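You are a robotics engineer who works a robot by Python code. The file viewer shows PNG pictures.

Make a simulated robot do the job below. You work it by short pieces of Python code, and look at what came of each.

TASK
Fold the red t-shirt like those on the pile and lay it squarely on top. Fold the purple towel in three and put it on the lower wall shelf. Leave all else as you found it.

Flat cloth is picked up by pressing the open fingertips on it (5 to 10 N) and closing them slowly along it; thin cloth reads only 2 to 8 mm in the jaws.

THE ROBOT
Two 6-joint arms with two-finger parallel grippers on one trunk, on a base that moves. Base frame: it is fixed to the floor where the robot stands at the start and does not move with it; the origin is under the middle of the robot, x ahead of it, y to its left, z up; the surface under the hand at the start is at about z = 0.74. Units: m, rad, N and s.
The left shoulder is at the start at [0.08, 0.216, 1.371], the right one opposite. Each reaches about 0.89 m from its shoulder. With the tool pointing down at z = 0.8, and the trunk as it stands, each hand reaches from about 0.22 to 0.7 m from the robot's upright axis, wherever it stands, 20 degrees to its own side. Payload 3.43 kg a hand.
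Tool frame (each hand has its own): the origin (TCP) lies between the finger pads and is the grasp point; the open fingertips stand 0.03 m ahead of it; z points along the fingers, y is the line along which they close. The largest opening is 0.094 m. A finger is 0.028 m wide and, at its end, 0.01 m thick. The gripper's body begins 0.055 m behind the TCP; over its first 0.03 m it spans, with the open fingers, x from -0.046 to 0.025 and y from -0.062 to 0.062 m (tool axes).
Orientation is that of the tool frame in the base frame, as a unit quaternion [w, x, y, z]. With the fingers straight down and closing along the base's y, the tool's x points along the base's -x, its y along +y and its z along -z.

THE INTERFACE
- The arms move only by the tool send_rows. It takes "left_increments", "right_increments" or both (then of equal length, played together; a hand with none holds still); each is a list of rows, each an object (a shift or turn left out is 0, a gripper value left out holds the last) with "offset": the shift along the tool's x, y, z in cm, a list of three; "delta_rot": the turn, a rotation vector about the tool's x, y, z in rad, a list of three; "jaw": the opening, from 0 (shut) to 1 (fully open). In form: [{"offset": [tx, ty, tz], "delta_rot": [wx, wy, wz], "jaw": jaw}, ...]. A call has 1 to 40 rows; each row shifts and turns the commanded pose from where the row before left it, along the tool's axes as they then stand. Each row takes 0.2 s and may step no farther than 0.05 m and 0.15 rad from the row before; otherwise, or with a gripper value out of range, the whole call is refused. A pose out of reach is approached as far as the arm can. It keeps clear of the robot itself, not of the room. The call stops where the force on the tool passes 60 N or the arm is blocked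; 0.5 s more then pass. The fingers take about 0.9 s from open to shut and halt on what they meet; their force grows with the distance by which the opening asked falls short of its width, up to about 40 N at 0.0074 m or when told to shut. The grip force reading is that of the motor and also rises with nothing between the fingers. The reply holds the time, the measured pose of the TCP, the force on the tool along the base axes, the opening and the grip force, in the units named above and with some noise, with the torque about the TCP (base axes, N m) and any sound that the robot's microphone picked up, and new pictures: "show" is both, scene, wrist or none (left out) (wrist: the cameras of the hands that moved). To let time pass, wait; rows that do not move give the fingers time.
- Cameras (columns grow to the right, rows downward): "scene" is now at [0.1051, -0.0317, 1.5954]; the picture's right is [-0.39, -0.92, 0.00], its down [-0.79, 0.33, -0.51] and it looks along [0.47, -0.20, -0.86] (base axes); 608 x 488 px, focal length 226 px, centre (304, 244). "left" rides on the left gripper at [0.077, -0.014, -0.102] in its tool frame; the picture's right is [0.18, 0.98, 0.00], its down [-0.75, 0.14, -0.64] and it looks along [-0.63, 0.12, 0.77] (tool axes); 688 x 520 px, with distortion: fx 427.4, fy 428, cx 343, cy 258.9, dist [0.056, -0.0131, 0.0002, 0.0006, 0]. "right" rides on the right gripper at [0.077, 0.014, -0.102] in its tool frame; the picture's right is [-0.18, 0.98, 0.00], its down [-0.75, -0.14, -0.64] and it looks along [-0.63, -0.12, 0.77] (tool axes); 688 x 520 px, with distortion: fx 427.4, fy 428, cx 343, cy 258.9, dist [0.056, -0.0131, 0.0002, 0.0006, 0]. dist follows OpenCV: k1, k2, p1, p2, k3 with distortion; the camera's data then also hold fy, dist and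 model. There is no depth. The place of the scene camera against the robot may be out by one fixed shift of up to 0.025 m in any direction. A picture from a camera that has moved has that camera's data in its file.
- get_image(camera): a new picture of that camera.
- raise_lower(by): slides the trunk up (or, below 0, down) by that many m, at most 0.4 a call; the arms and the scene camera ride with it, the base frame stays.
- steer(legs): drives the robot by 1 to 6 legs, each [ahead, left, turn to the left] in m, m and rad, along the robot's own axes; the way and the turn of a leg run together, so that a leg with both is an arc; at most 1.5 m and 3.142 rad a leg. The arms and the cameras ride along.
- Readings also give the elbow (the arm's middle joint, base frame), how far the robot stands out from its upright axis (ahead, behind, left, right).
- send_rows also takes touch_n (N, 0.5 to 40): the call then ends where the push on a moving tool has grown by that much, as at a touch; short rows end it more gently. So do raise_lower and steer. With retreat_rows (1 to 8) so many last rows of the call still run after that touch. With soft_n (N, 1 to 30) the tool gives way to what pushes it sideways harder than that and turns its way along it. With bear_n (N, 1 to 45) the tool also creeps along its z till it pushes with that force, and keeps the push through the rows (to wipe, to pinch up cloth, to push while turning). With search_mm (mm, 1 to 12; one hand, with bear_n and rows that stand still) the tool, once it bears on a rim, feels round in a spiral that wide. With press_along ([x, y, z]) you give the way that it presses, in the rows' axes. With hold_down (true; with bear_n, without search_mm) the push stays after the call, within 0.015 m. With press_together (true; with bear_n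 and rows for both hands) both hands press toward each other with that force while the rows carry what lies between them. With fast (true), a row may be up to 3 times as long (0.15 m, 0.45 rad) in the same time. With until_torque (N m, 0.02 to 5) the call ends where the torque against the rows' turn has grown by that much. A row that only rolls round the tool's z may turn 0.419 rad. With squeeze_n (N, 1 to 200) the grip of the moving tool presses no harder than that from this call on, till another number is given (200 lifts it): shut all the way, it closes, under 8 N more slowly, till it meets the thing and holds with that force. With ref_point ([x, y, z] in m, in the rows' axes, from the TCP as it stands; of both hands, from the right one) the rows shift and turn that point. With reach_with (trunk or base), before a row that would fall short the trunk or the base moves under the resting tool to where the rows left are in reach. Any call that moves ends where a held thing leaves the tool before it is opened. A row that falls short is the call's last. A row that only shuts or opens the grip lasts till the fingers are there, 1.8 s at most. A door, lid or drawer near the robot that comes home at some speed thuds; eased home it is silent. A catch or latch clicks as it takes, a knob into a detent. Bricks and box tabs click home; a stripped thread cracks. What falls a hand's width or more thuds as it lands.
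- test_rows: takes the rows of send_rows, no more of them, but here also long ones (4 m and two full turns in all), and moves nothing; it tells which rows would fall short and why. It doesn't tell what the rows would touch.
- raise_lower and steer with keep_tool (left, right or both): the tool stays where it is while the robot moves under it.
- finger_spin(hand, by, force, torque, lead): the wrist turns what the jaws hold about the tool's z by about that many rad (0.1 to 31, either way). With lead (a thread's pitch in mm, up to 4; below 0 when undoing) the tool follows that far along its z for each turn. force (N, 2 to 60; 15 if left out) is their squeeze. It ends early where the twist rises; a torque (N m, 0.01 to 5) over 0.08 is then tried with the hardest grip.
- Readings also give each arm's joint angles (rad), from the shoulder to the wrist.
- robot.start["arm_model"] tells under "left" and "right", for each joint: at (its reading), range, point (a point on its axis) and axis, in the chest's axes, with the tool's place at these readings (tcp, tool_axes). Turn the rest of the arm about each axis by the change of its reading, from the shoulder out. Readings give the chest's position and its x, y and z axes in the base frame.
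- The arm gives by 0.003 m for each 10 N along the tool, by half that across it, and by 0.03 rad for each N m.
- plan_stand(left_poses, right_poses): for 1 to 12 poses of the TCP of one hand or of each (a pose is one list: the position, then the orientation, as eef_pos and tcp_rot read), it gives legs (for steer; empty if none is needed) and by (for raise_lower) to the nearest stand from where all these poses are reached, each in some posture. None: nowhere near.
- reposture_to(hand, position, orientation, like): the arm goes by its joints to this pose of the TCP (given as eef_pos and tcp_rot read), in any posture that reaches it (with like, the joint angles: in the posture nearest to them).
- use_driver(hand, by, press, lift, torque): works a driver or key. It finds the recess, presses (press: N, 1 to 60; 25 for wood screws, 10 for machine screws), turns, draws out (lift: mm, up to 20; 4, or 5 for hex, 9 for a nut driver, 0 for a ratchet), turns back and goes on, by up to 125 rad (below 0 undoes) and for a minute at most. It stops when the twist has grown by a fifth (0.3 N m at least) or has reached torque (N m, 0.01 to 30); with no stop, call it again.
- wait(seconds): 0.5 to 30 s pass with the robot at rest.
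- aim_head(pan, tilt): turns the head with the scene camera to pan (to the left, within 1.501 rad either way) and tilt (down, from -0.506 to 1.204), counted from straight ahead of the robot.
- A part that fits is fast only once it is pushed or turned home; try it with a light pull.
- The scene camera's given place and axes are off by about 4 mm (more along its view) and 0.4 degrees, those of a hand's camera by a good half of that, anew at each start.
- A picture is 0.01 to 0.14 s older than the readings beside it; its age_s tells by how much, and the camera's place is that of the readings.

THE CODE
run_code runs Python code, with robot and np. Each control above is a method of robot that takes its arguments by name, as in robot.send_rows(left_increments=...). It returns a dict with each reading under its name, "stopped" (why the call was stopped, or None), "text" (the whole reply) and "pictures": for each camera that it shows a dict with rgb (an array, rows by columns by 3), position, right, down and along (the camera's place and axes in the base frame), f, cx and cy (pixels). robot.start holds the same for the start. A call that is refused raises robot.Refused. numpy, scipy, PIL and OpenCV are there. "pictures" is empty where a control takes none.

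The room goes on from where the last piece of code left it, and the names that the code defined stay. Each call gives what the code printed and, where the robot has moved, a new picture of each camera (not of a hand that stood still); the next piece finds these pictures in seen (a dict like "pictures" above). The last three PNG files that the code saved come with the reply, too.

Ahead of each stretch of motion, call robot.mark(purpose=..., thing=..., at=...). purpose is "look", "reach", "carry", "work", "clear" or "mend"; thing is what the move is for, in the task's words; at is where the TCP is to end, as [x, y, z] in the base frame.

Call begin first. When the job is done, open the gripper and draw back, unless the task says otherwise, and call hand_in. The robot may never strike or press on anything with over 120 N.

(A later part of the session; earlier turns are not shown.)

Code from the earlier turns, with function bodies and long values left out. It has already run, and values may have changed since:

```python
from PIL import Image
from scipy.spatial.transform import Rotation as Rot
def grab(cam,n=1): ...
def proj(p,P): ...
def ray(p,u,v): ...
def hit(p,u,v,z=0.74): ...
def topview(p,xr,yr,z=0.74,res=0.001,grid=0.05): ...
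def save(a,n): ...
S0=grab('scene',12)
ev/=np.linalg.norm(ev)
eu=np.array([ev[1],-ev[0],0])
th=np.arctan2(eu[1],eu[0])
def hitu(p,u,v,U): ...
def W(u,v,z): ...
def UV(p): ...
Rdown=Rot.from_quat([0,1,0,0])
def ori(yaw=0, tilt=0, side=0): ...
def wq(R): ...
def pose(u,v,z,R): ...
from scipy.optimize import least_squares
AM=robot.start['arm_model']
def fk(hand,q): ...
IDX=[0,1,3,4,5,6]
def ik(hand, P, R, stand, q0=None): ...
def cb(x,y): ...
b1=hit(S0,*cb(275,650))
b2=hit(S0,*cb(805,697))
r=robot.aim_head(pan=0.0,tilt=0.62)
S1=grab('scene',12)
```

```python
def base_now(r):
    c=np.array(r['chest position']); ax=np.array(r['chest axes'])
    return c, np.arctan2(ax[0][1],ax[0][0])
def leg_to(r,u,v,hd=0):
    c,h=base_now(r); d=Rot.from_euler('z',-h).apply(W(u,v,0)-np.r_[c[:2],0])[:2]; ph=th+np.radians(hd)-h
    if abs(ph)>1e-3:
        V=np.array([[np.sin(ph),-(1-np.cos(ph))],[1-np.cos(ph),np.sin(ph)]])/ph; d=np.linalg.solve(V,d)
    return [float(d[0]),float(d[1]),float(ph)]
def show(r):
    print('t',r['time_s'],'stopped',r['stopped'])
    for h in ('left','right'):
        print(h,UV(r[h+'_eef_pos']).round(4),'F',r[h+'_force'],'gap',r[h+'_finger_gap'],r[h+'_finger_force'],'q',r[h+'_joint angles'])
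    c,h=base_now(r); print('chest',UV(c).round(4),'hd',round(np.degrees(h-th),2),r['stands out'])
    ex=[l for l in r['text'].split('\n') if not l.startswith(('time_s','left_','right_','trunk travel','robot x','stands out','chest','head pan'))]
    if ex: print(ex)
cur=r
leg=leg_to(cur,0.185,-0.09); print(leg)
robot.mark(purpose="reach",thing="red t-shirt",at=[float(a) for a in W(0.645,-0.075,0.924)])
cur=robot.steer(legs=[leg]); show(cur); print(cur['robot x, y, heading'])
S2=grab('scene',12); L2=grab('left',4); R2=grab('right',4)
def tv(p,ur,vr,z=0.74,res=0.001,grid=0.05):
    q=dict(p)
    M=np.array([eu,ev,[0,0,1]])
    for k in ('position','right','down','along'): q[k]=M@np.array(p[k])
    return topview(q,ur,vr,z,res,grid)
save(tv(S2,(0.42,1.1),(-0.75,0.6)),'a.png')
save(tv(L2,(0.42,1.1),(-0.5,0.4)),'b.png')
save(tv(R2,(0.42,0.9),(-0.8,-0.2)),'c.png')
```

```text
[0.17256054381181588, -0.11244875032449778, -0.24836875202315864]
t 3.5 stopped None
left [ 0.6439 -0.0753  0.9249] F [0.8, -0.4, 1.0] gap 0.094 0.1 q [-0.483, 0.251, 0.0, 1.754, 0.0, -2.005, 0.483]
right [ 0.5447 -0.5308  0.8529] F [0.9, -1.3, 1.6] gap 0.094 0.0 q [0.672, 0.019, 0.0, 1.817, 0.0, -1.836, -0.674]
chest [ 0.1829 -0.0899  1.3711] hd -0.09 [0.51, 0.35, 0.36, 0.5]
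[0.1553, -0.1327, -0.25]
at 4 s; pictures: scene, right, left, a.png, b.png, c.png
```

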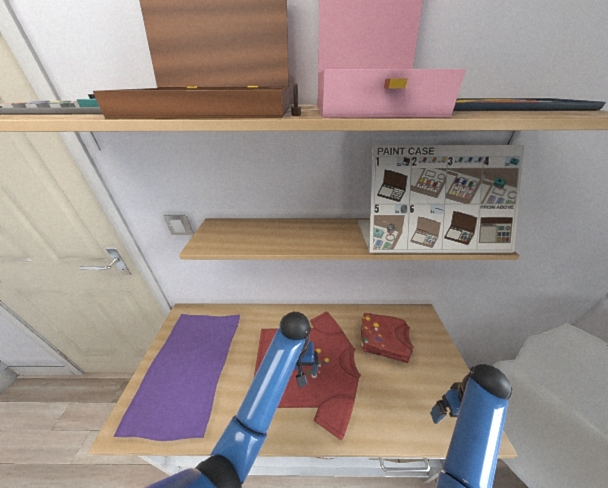

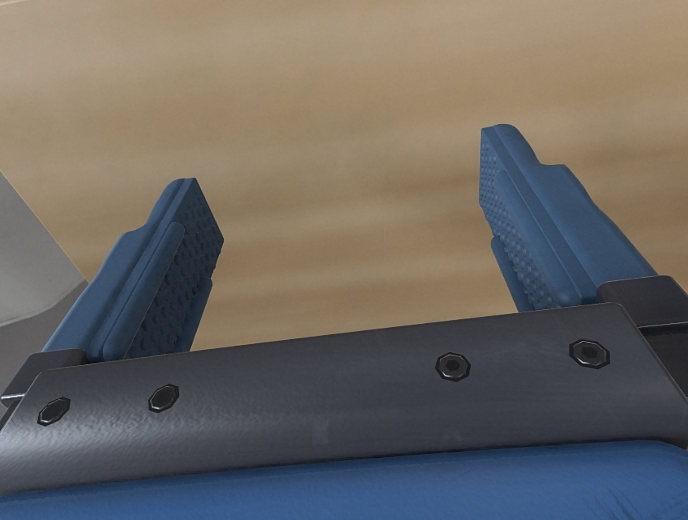

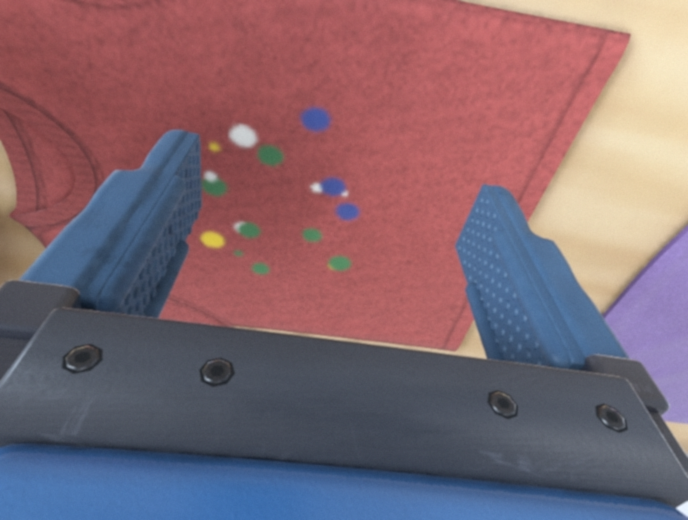

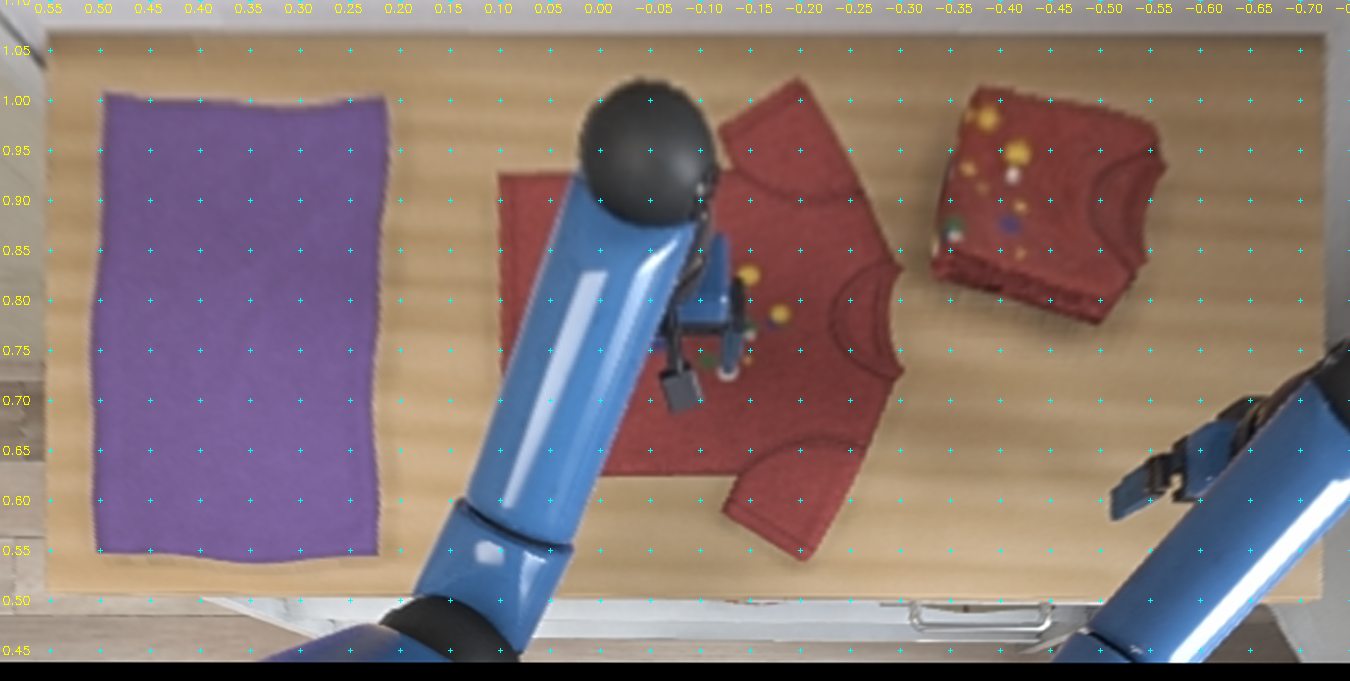

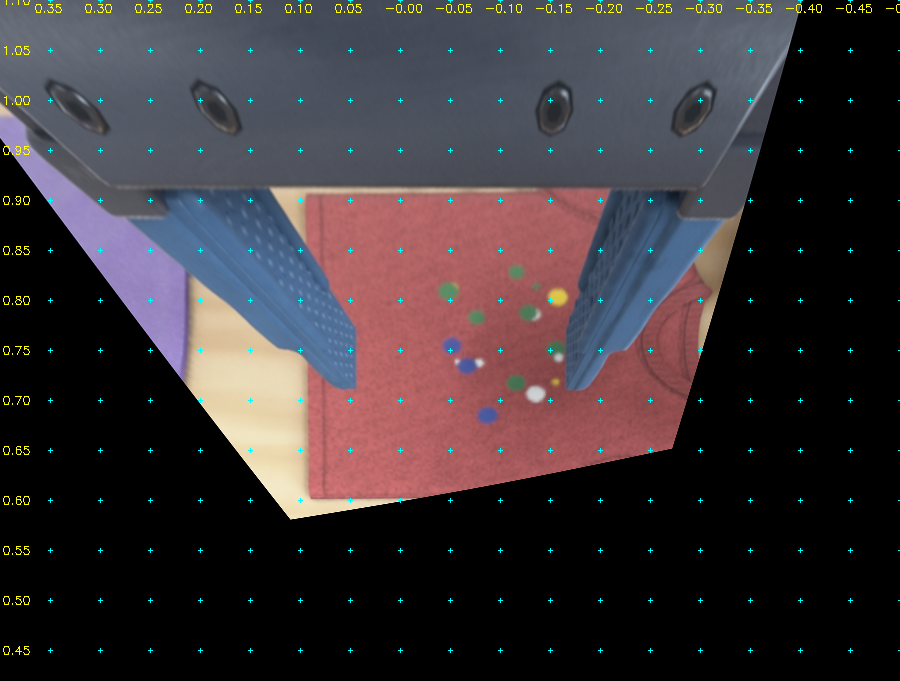

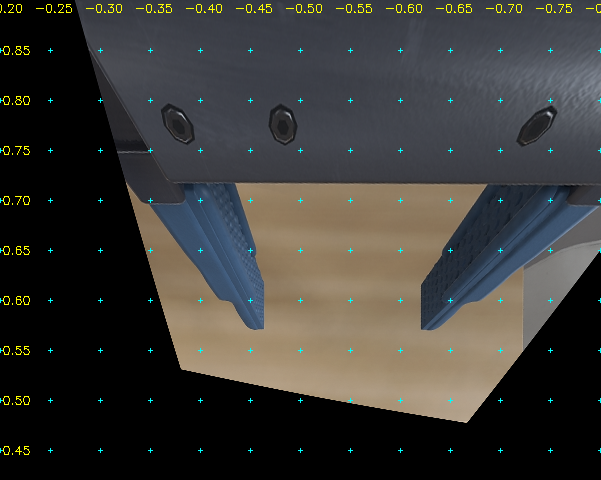

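```python
from scipy.interpolate import CubicSpline, PchipInterpolator
from scipy.spatial.transform import RotationSpline, Slerp
def Rof(r,h): q=r[h+'_tcp_rot']; return Rot.from_quat([q[1],q[2],q[3],q[0]])
def rows_from(p0,R0,Ps,Rs,Js):
    out=[]; p=np.array(p0,float); R=R0
    for P,Rn,j in zip(Ps,Rs,Js):
        d={'offset':[float(a) for a in R.inv().apply(P-p)*100],'delta_rot':[float(a) for a in (R.inv()*Rn).as_rotvec()]}
        if j is not None: d['jaw']=float(np.clip(j,0,1))
        out.append(d); p=P; R=Rn
    return out
def ease(n,a=0.25):
    t=np.linspace(0,1,400); v=np.minimum(1,np.minimum(t,1-t)/a+0.15); s=np.cumsum(v); s=(s-s[0])/(s[-1]-s[0])
    return np.interp(np.arange(1,n+1)/n,t,s)
ST={'left':[0,0,0],'right':[0,0,0]}   # yaw, tilt, side last told
JAW={'left':1.0,'right':1.0}
def plan(h,wps,n,knots=None,r=None,s=None):
    # wps: [u,v,z,yaw,tilt,side,jaw]
    r=r or cur
    A=np.array([list(UV(r[h+'_eef_pos']))+ST[h]+[JAW[h]]]+[list(w) for w in wps],float)
    if knots is None:
        d=np.linalg.norm(np.diff(A[:,:3],axis=0),axis=1)+1e-3; knots=np.r_[0,np.cumsum(d)]/d.sum()
    X=PchipInterpolator(knots,A,axis=0)(ease(n) if s is None else s)
    return X
def mkrows(h,X,r=None,jaw=True):
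    r=r or cur
    return rows_from(r[h+'_eef_pos'],Rof(r,h),[W(*x[:3]) for x in X],[ori(*x[3:6]) for x in X],[x[6] if jaw else None for x in X])
def check(XL=None,XR=None):
    kw={}
    if XL is not None: kw['left_increments']=mkrows('left',XL)
    if XR is not None: kw['right_increments']=mkrows('right',XR)
    for k,v in kw.items(): print(k,len(v),'max step',round(max(np.linalg.norm(a['offset']) for a in v),2),round(max(np.linalg.norm(a['delta_rot']) for a in v),3))
    print(robot.test_rows(**kw)['text'])
def go(XL=None,XR=None,**kw):
    global cur
    if XL is not None: kw['left_increments']=mkrows('left',XL)
    if XR is not None: kw['right_increments']=mkrows('right',XR)
    cur=robot.send_rows(**kw)
    for h,X in (('left',XL),('right',XR)):
        if X is not None: ST[h]=list(X[-1,3:6]); JAW[h]=float(X[-1,6])
    show(cur); return cur
def mark(p,t,x): robot.mark(purpose=p,thing=t,at=[float(a) for a in W(*x[:3])])
G=0.06/0.094
XL=plan('left',[[0.672,0.072,0.80,-90,0,0,G]],14)
XR=plan('right',[[0.62,-0.37,0.845,54,0,0,0.78],[0.672,-0.26,0.80,90,0,0,G]],14,knots=[0,0.6,1])
check(XL,XR)
```

```text
left_increments 14 max step 1.7 0.137
right_increments 14 max step 2.87 0.137
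every row is in reach
at 4 s; pictures: scene
```

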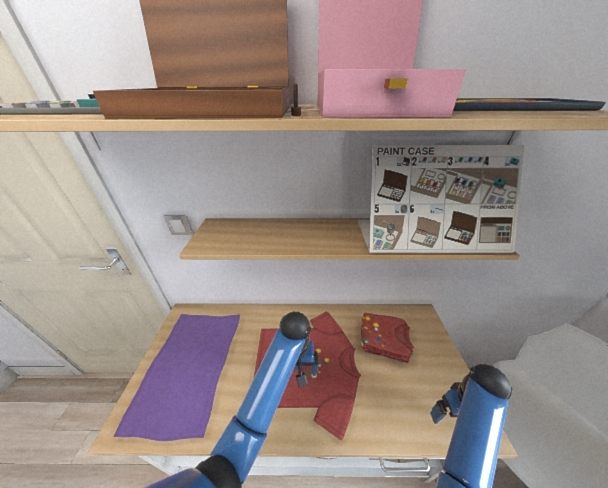

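```python
mark("reach","red t-shirt",XR[-1])
go(XL,XR)
def pics(n=4):
    global S,L,R_
    S=grab('scene',8); L=grab('left',n); R_=grab('right',n)
    S=dict(S); S['position']=S['position']+SOFF
SOFF=-0.022*eu-0.007*ev
pics()
save(np.hstack([tv(L,(0.5,0.95),(-0.2,0.2),0.743),tv(R_,(0.5,0.95),(-0.4,0.0),0.743)]),'a.png')
```

```text
t 6.8 stopped None
left [0.6733 0.0714 0.7996] F [-0.1, -0.9, 1.1] gap 0.061 0.1 q [-0.127, 0.155, 0.0, 1.487, 0.0, -1.646, -1.445]
right [ 0.6734 -0.2606  0.7985] F [-0.9, -0.6, 1.3] gap 0.061 0.0 q [-0.115, 0.155, 0.0, 1.485, -0.003, -1.642, -1.459]
chest [ 0.185 -0.091  1.371] hd -0.08 [0.54, 0.35, 0.36, 0.38]
["left joints allow a turn about the tool's z of: [1.571, -4.363]", "right joints allow a turn about the tool's z of: [4.363, -1.396]"]
at 7 s; pictures: scene, right, left, a.png
```

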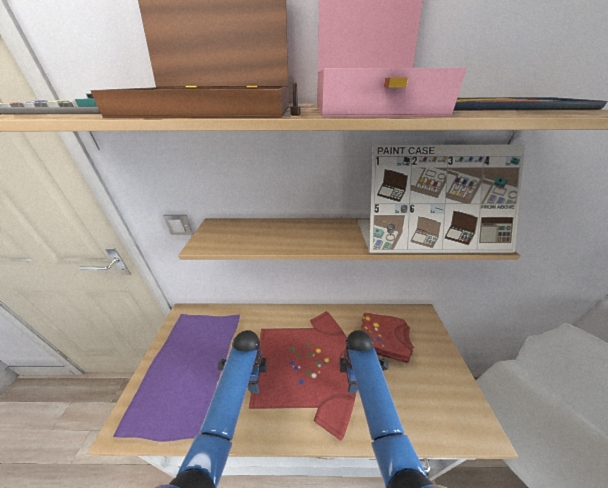

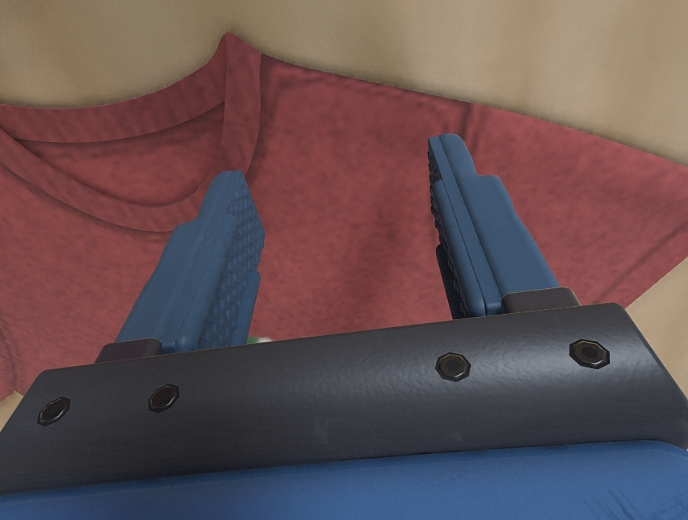

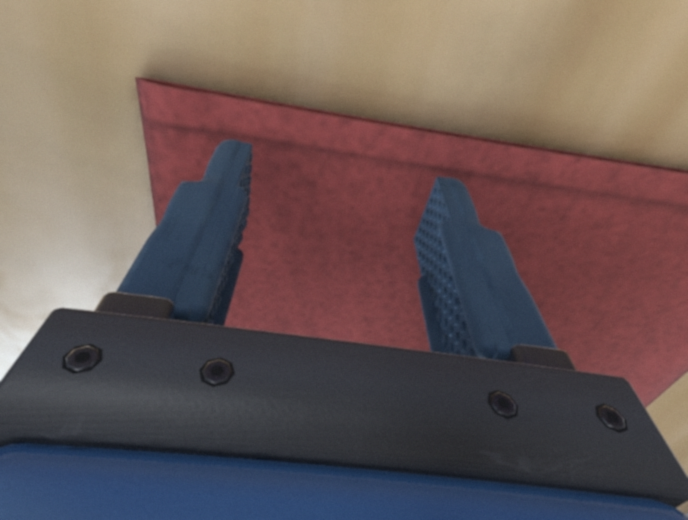

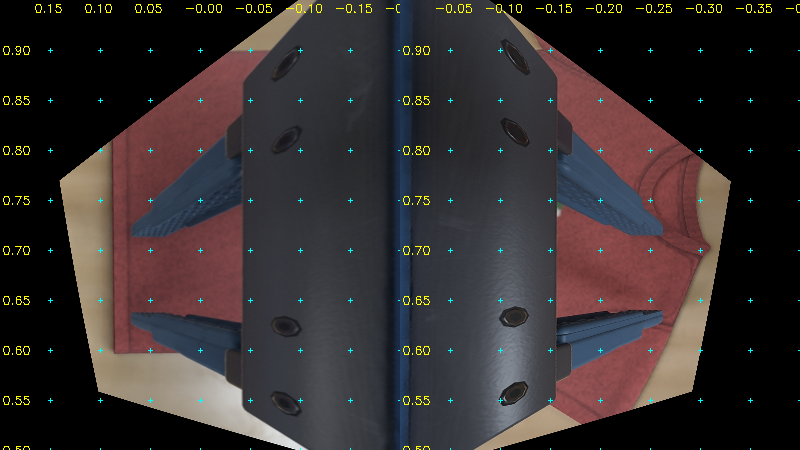

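```python
XL=plan('left',[[0.669,0.069,0.782,-90,0,0,G]],3)
XR=plan('right',[[0.669,-0.262,0.782,90,0,0,G]],3)
mark("reach","red t-shirt",[0.669,-0.262,0.772])
go(XL,XR)
still=lambda n,j=None:[({'offset':[0,0,0]} if j is None else {'jaw':float(j)}) for _ in range(n)]
cur=robot.send_rows(left_increments=still(6),right_increments=still(6),bear_n=7); show(cur)
```

```text
t 7.8 stopped None
left [0.6688 0.0688 0.7815] F [0.1, -2.1, 1.6] gap 0.061 0.0 q [-0.136, 0.147, 0.0, 1.442, 0.0, -1.592, -1.435]
right [ 0.6687 -0.2616  0.7823] F [0.4, -0.5, 3.0] gap 0.061 0.0 q [-0.113, 0.143, 0.0, 1.449, -0.002, -1.593, -1.459]
chest [ 0.1852 -0.0911  1.371 ] hd -0.08 [0.53, 0.35, 0.36, 0.38]
["left joints allow a turn about the tool's z of: [1.571, -4.363]", "right joints allow a turn about the tool's z of: [4.363, -1.396]"]
t 9.9 stopped None
left [0.6694 0.0686 0.7737] F [-0.2, -2.4, 1.6] gap 0.0601 0.2 q [-0.136, 0.147, 0.0, 1.417, -0.002, -1.559, -1.435]
right [ 0.6692 -0.2617  0.7785] F [0.1, 0.1, 3.7] gap 0.061 0.0 q [-0.113, 0.147, 0.0, 1.433, -0.002, -1.581, -1.459]
chest [ 0.1851 -0.0911  1.371 ] hd -0.08 [0.53, 0.35, 0.36, 0.38]
["left joints allow a turn about the tool's z of: [1.571, -4.363]", "right joints allow a turn about the tool's z of: [4.363, -1.396]"]
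at 10 s; pictures: scene, right, left
```

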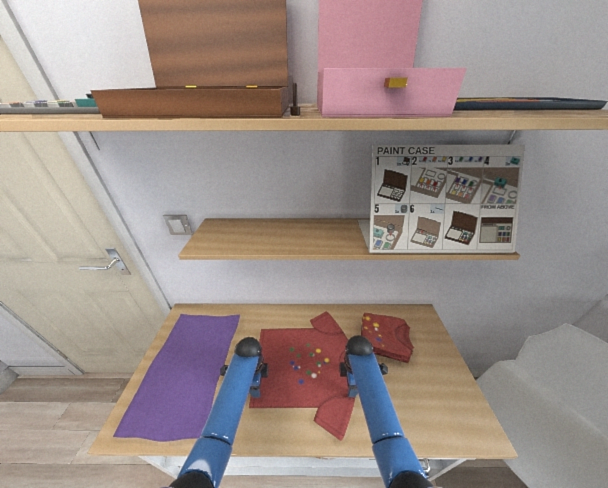

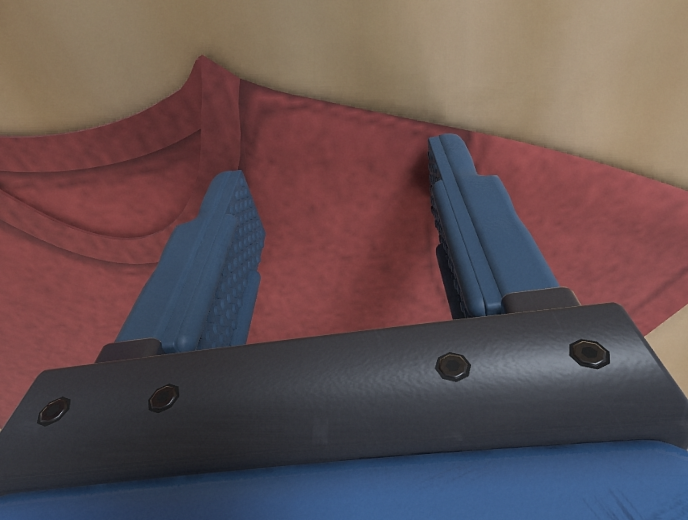

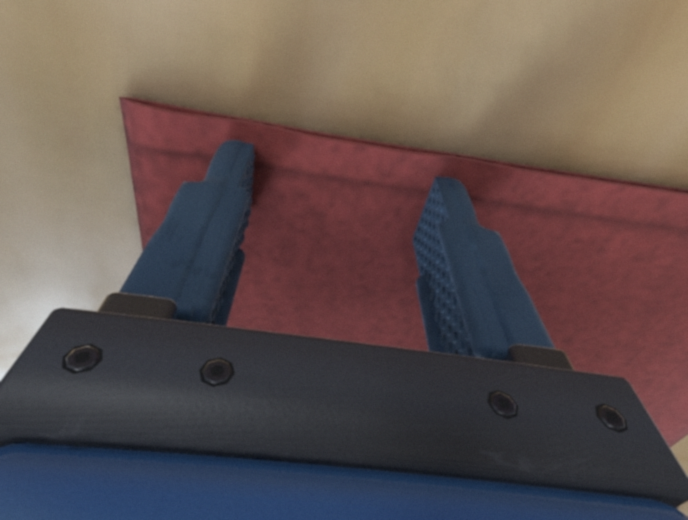

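```python
def pinch(hands,g0,N=7,pre=5,n=7):
    global cur
    rows=still(pre)+[{'jaw':float(j)} for j in np.linspace(g0,0,n+1)[1:]]+still(1)
    cur=robot.send_rows(bear_n=N,**{h+'_increments':rows for h in hands})
    for h in hands: JAW[h]=0.0
    show(cur)
pinch(['left','right'],G)
```

```text
t 20.5 stopped None
left [0.6694 0.0681 0.7726] F [-1.4, -1.5, 7.5] gap 0.0043 40.3 q [-0.138, 0.15, 0.0, 1.408, -0.003, -1.553, -1.431]
right [ 0.6689 -0.2619  0.7725] F [-0.2, 0.3, 6.8] gap 0.0032 39.4 q [-0.11, 0.145, 0.0, 1.415, 0.005, -1.552, -1.464]
chest [ 0.1838 -0.0911  1.3711] hd -0.08 [0.53, 0.35, 0.36, 0.38]
["left joints allow a turn about the tool's z of: [1.571, -4.363]", "right joints allow a turn about the tool's z of: [4.363, -1.396]"]
at 21 s; pictures: scene, right, left
```

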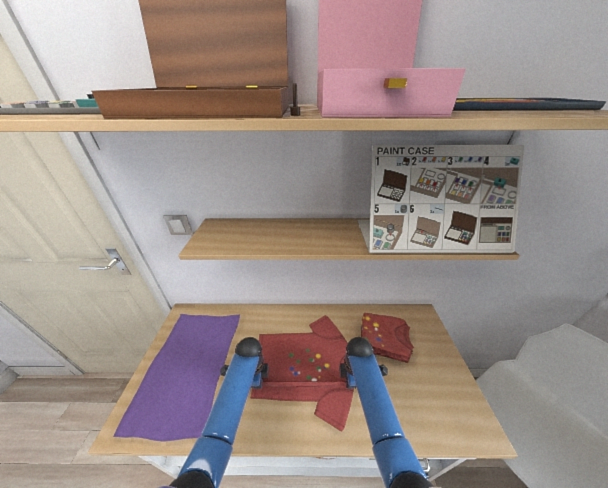

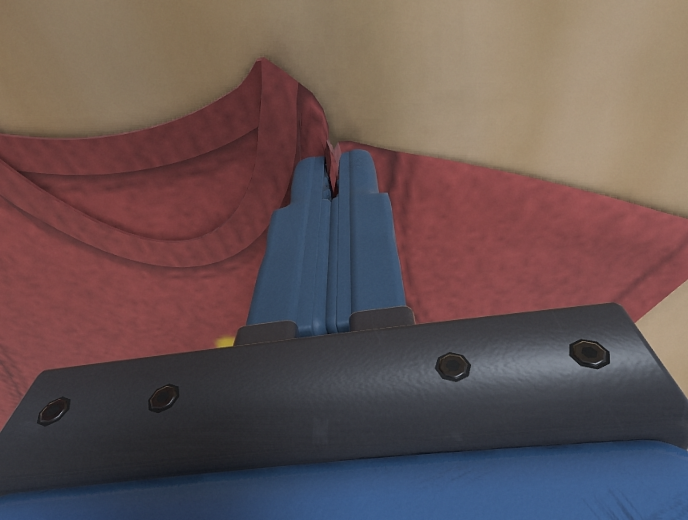

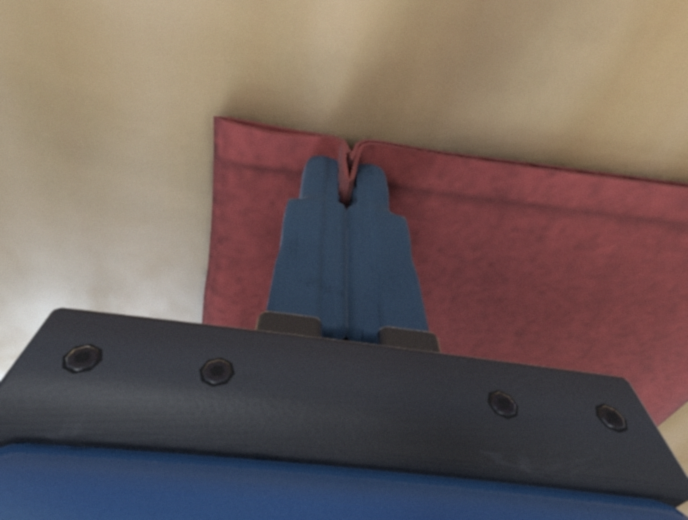

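```python
XL=plan('left',[[0.685,0.068,0.82,-90,0,0,0],[0.765,0.068,0.915,-90,0,0,0]],10)
XR=plan('right',[[0.685,-0.262,0.82,90,0,0,0],[0.765,-0.262,0.915,90,0,0,0]],10)
check(XL,XR)
mark("work","red t-shirt",XR[-1])
go(XL,XR)
pics()
def crop(p,box,k,n): 
    x0,y0,x1,y1=box; Image.fromarray(p['rgb'][y0:y1,x0:x1]).resize(((x1-x0)*k,(y1-y0)*k),Image.BICUBIC).save(n)
crop(S,(220,280,430,460),5,'a.png')
```

```text
left_increments 10 max step 2.21 0.006
right_increments 10 max step 2.21 0.008
every row is in reach
t 23.0 stopped None
left [0.7659 0.0696 0.9121] F [-0.3, -1.7, 0.1] gap 0.0042 39.8 q [-0.105, 0.445, 0.0, 1.422, 0.007, -1.869, -1.463]
right [ 0.7658 -0.2623  0.9116] F [-0.9, -2.0, 0.8] gap 0.0032 40.7 q [-0.089, 0.447, 0.0, 1.419, 0.0, -1.873, -1.475]
chest [ 0.1852 -0.0912  1.371 ] hd -0.08 [0.63, 0.35, 0.36, 0.38]
["left joints allow a turn about the tool's z of: [1.396, -4.363]", "right joints allow a turn about the tool's z of: [4.363, -1.396]"]
at 24 s; pictures: scene, right, left, a.png
```

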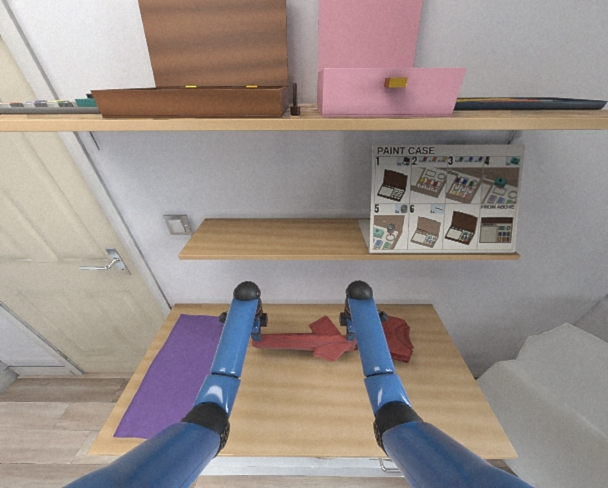

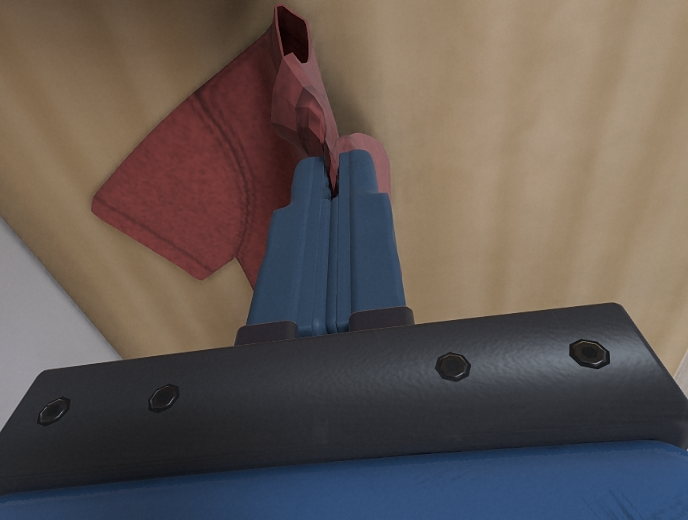

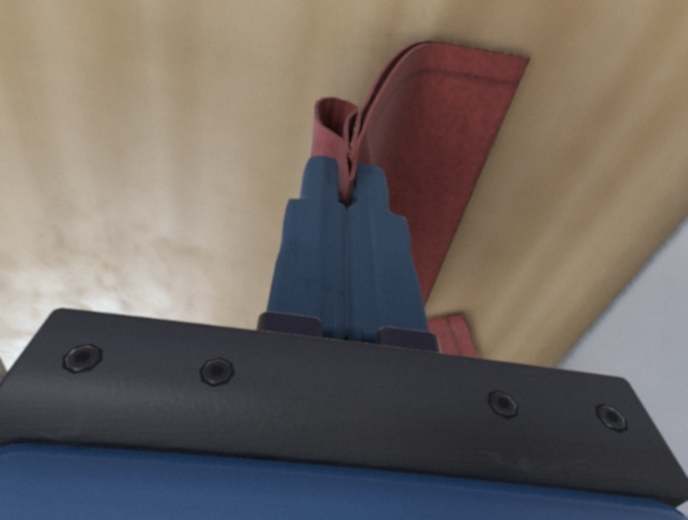

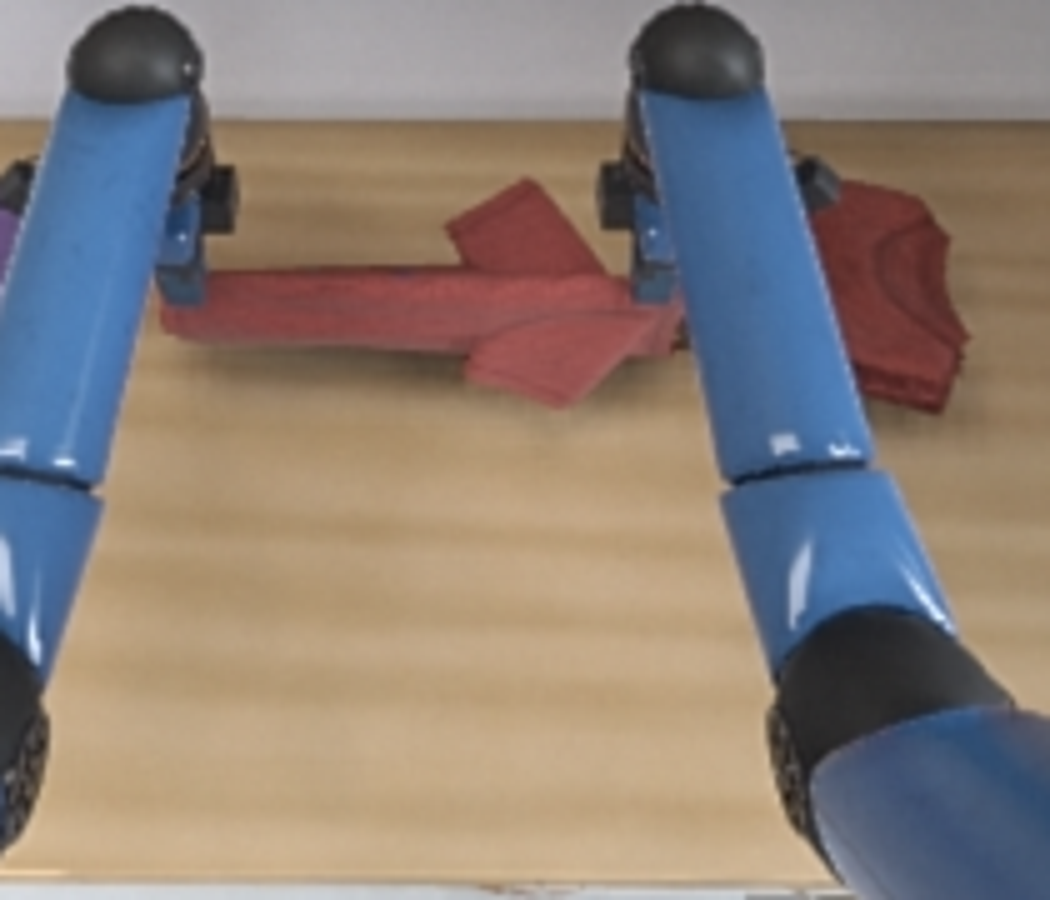

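```python
for z in (0.745,0.755,0.765,0.78,0.8):
    print(z,UV(hit(S,220+562/5-.5,280+407/5-.5,z)).round(3),UV(hit(S,220+468/5-.5,280+378/5-.5,z)).round(3))
for z in (0.82,0.84,0.86):
    print(z,UV(hit(S,220+300/5-.5,280+343/5-.5,z)).round(3),UV(hit(L,317,100,z)).round(3))
print(UV(hit(L,529,58,0.743)),UV(hit(R_,92,208,0.743)),UV(hit(R_,278,7,0.745)))
crop(R_,(200,0,450,230),4,'a.png'); crop(L,(280,20,560,230),4,'b.png')
```

```text
0.745 [ 0.757 -0.208  0.745] [ 0.78  -0.135  0.745]
0.755 [ 0.752 -0.207  0.755] [ 0.775 -0.135  0.755]
0.765 [ 0.747 -0.206  0.765] [ 0.77  -0.134  0.765]
0.78 [ 0.739 -0.204  0.78 ] [ 0.762 -0.133  0.78 ]
0.8 [ 0.729 -0.201  0.8  ] [ 0.751 -0.133  0.8  ]
0.82 [ 0.767 -0.006  0.82 ] [0.753 0.075 0.82 ]
0.84 [ 0.756 -0.008  0.84 ] [0.753 0.083 0.84 ]
0.86 [ 0.744 -0.011  0.86 ] [0.753 0.09  0.86 ]
[0.8719157  0.09289674 0.743     ] [ 0.96505527 -0.20067481  0.743     ] [ 0.79361507 -0.299684    0.745     ]
at 24 s; pictures: a.png, b.png
```

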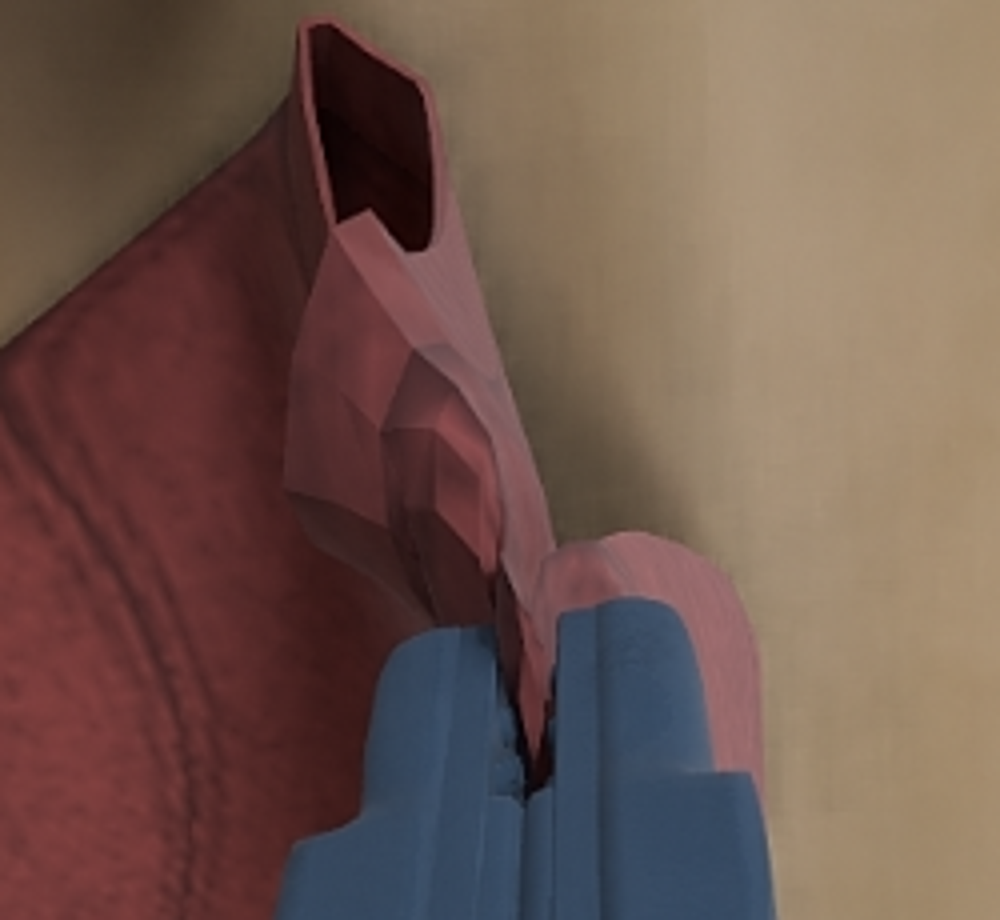

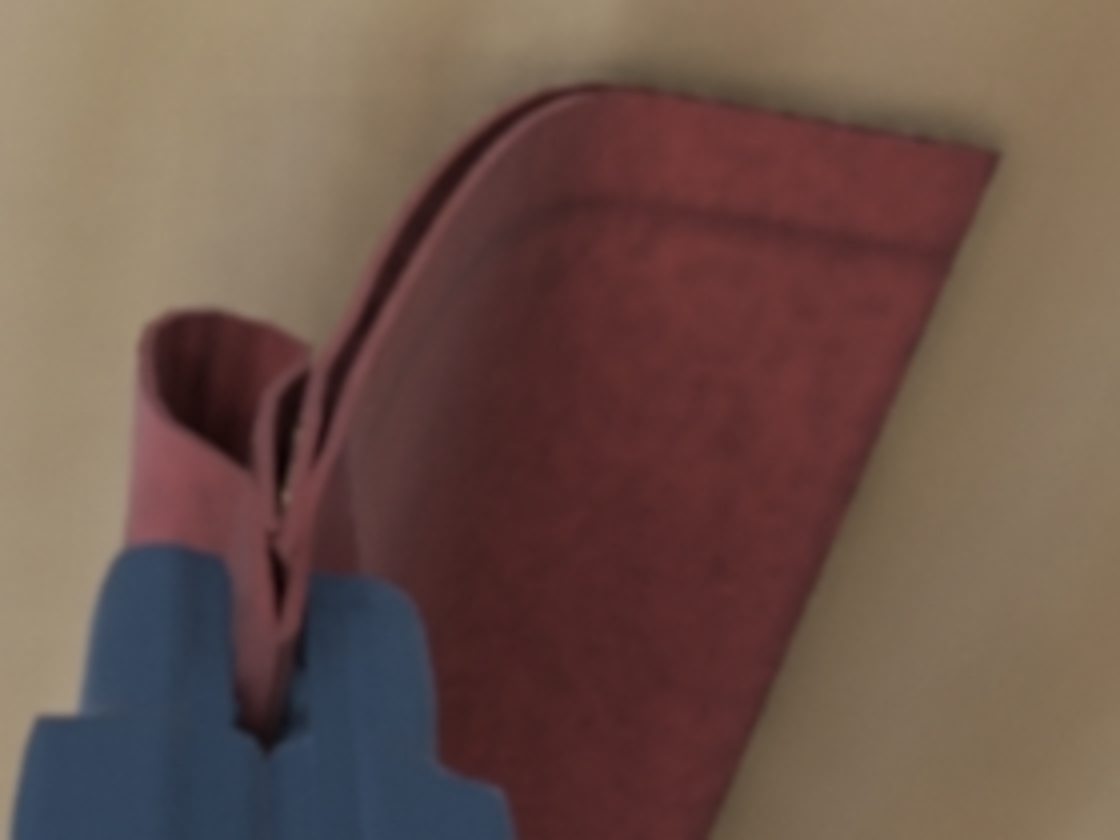

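```python
ZT=0.7415
def tip(u,v,h,yaw,tilt=0,side=0,jaw=0):
    p=UV(W(u,v,ZT+h)-0.03*ori(yaw,tilt,side).apply([0,0,1])); return [p[0],p[1],p[2],yaw,tilt,side,jaw]
path=[(0.742,0.127,6),(0.70,0.085,18),(0.655,0.042,31),(0.62,0.02,40)]
XL=plan('left',[tip(u,0.069,h,-90,t) for u,h,t in path],16)
XR=plan('right',[tip(u,-0.262,h,90,t) for u,h,t in path],16)
check(XL,XR)
mark("work","red t-shirt",XR[-1])
go(XL,XR)
pics(); crop(S,(220,300,430,470),5,'a.png')
```

```text
left_increments 16 max step 1.63 0.054
right_increments 16 max step 1.63 0.054
every row is in reach
t 27.3 stopped None
left [0.5998 0.0683 0.7848] F [-0.5, -1.6, -0.2] gap 0.0042 40.7 q [-0.269, -0.377, 0.0, 1.817, -0.25, -0.778, -1.178]
right [ 0.6012 -0.2622  0.7845] F [1.5, 4.1, 1.1] gap 0.0032 40.3 q [-0.216, -0.38, 0.0, 1.817, -0.199, -0.759, -1.262]
chest [ 0.185  -0.0911  1.371 ] hd -0.08 [0.44, 0.35, 0.36, 0.38]
["left joints allow a turn about the tool's z of: [1.745, -4.189]", "right joints allow a turn about the tool's z of: [4.189, -1.745]"]
at 27 s; pictures: scene, right, left, a.png
```

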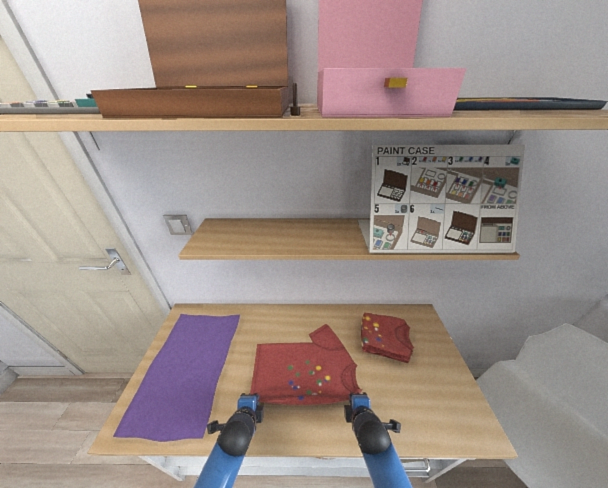

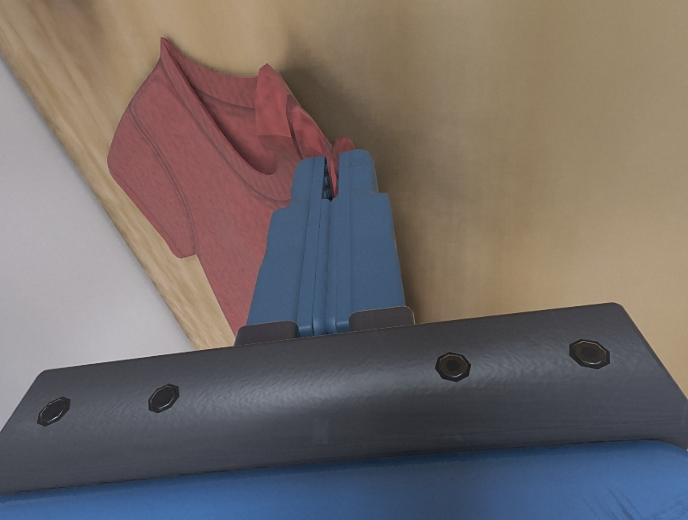

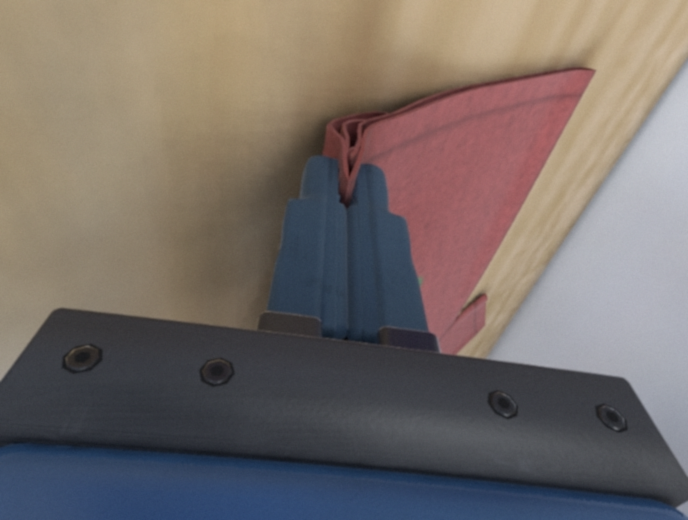

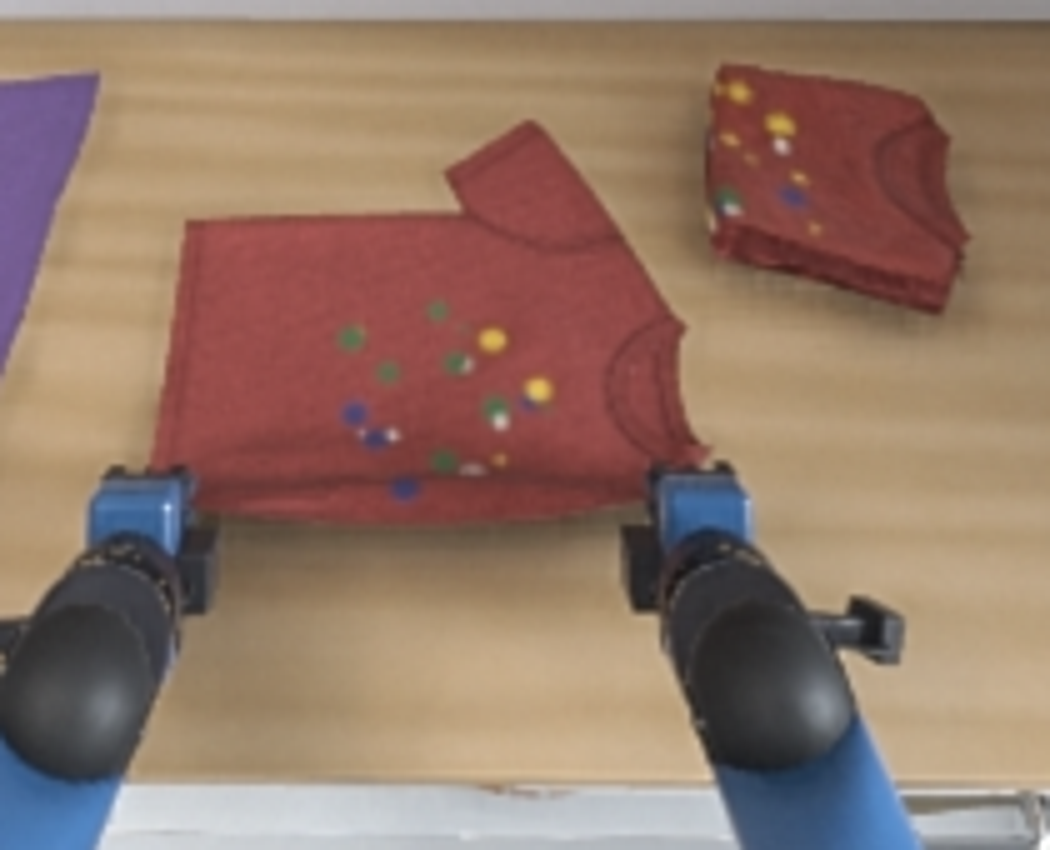

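```python
print('hem far corner',UV(hit(L,594,69,0.743)).round(3),UV(hit(S,220+188/5-.5,300+222/5-.5,0.743)).round(3))
print('collar far',UV(hit(R_,164,38,0.745)).round(3),UV(hit(S,220+686/5-.5,300+326/5-.5,0.745)).round(3))
print('armpit',UV(hit(R_,196,255,0.743)).round(3),UV(hit(S,220+466/5-.5,300+213/5-.5,0.743)).round(3))
def rel(v,yaw,ut,vt):
    return [tip(0.618,v,0.021,yaw,40,0,0.3),tip(0.61,v,0.03,yaw,40,0,0.32),tip(0.593,v,0.055,yaw,36,0,0.4),tip(0.66,(v+vt)/2,0.085,yaw,18,0,0.55),tip(ut,vt,0.04,yaw,0,0,G)]
kn=[0,0.12,0.25,0.42,0.68,1]
XL=plan('left',rel(0.069,-90,0.757,0.072),16,kn,s=np.arange(1,17)/16)
XR=plan('right',rel(-0.262,90,0.757,-0.258),16,kn,s=np.arange(1,17)/16)
check(XL,XR)
mark("clear","red t-shirt",XR[-1])
go(XL,XR)
pics(); save(tv(S,(0.48,1.05),(-0.6,0.25),0.745),'a.png')
save(np.hstack([tv(L,(0.5,0.95),(-0.2,0.2),0.743),tv(R_,(0.5,0.95),(-0.4,0.0),0.743)]),'b.png')
```

```text
hem far corner [0.836 0.092 0.743] [0.83  0.098 0.743]
collar far [ 0.732 -0.304  0.745] [ 0.742 -0.303  0.745]
armpit [ 0.833 -0.133  0.743] [ 0.837 -0.135  0.743]
left_increments 16 max step 2.7 0.088
right_increments 16 max step 2.7 0.088
every row is in reach
t 31.0 stopped None
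left [0.7566 0.0716 0.8125] F [-1.8, -1.7, 2.1] gap 0.0592 0.0 q [-0.108, 0.407, 0.0, 1.169, -0.005, -1.576, -1.466]
right [ 0.7556 -0.2581  0.8123] F [-0.8, 0.1, 1.0] gap 0.0592 0.1 q [-0.099, 0.401, 0.0, 1.176, 0.0, -1.574, -1.477]
chest [ 0.1839 -0.0911  1.3711] hd -0.08 [0.62, 0.35, 0.36, 0.38]
["left joints allow a turn about the tool's z of: [1.396, -4.363]", "right joints allow a turn about the tool's z of: [4.363, -1.396]"]
at 31 s; pictures: scene, right, left, a.png, b.png
```

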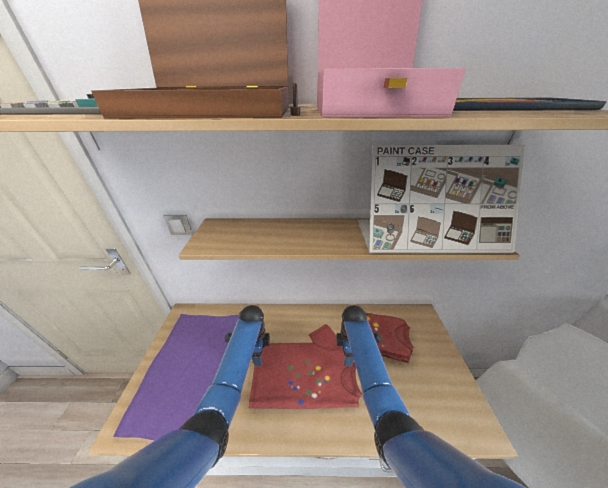

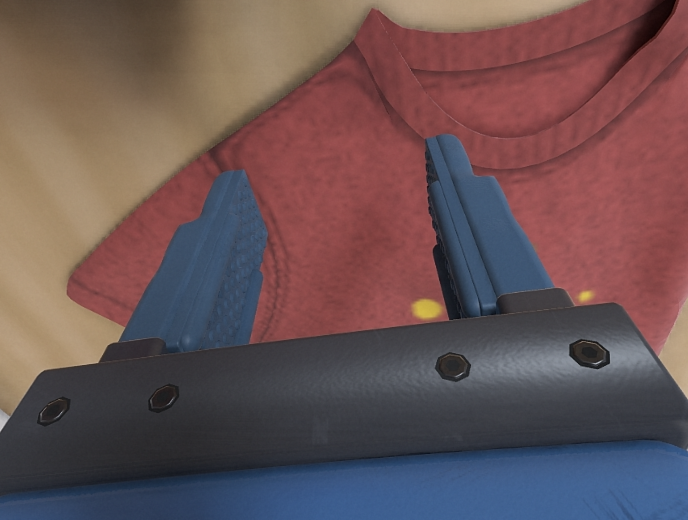

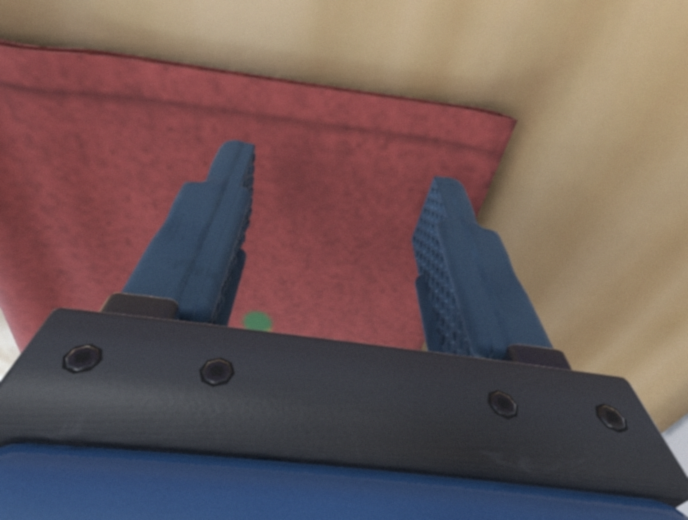

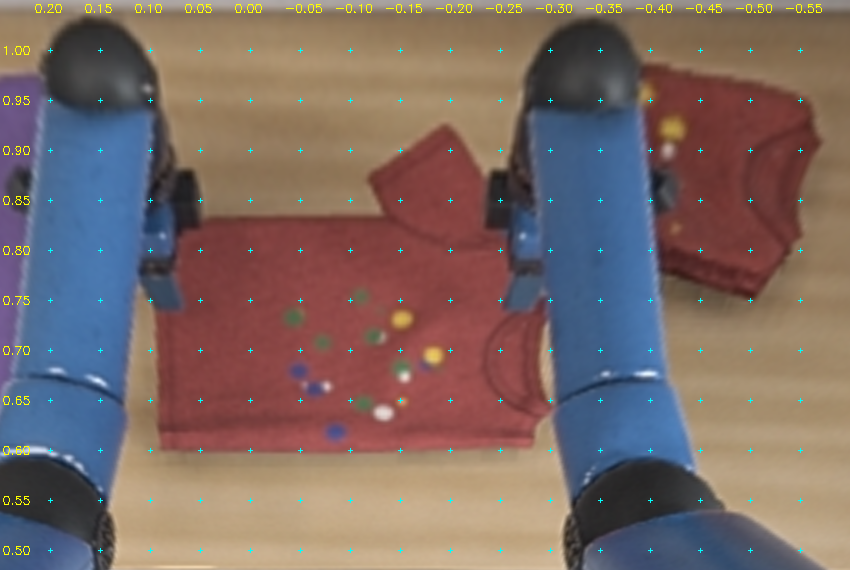

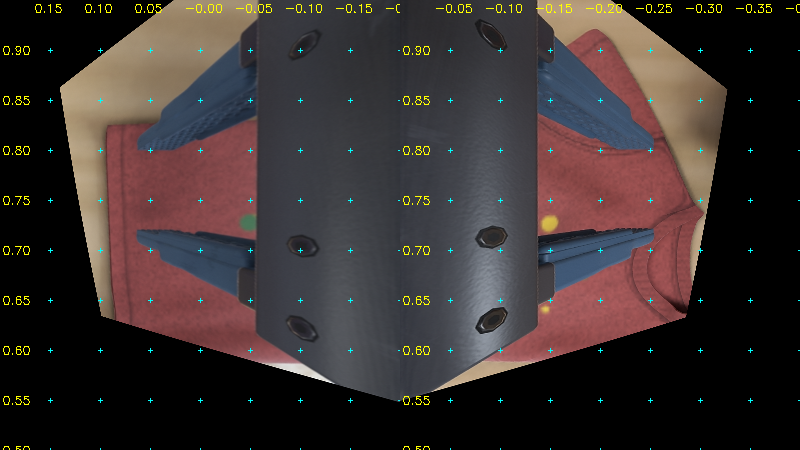

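```python
mark("reach","red t-shirt",[0.765,-0.258,0.773])
cur=robot.raise_lower(by=-0.03); show(cur)
def pinch2(spec,g0,N=7,n=9,pre=2,hold=4):
    # spec: hand -> (start wp, shift (du,dv) during closing)
    kw={}
    for h,(w,sh) in spec.items():
        X=[x for x in plan(h,[w],pre,s=np.arange(1,pre+1)/pre)]+[np.array(w,float)]*hold
        for i in range(1,n+1):
            x=np.array(w,float); x[0]+=sh[0]*i/n; x[1]+=sh[1]*i/n; x[6]=g0*(1-i/n); X.append(x)
        X.append(X[-1]); kw['XL' if h=='left' else 'XR']=np.array(X)
    return go(bear_n=N,**kw)
pinch2({'left':([0.756,0.073,0.775,-90,0,0,G],(-0.028,0)),'right':([0.764,-0.258,0.775,90,0,0,G],(-0.028,0))},G)
pics(); save(tv(S,(0.48,1.05),(-0.6,0.25),0.745),'a.png')
```

```text
t 32.1 stopped None
left [0.7567 0.0715 0.782 ] F [-0.9, -1.3, -0.4] gap 0.0592 0.1 q [-0.108, 0.405, 0.0, 1.169, -0.005, -1.574, -1.466]
right [ 0.756  -0.2582  0.7817] F [-1.4, -1.5, 3.0] gap 0.0592 0.0 q [-0.099, 0.4, 0.0, 1.176, 0.0, -1.573, -1.477]
chest [ 0.1849 -0.0911  1.3415] hd -0.08 [0.62, 0.35, 0.36, 0.38]
t 35.5 stopped None
left [0.7296 0.073  0.7725] F [1.4, -2.1, 7.2] gap 0.0036 40.1 q [-0.108, 0.319, 0.0, 1.267, 0.0, -1.585, -1.457]
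right [ 0.7368 -0.2573  0.7726] F [2.5, -0.2, 5.1] gap 0.0057 3.8 q [-0.106, 0.344, 0.0, 1.232, -0.002, -1.574, -1.463]
chest [ 0.1841 -0.0912  1.3415] hd -0.08 [0.6, 0.35, 0.36, 0.38]
["left joints allow a turn about the tool's z of: [1.396, -4.363]", "right joints allow a turn about the tool's z of: [4.363, -1.396]"]
at 35 s; pictures: scene, right, left, a.png
```

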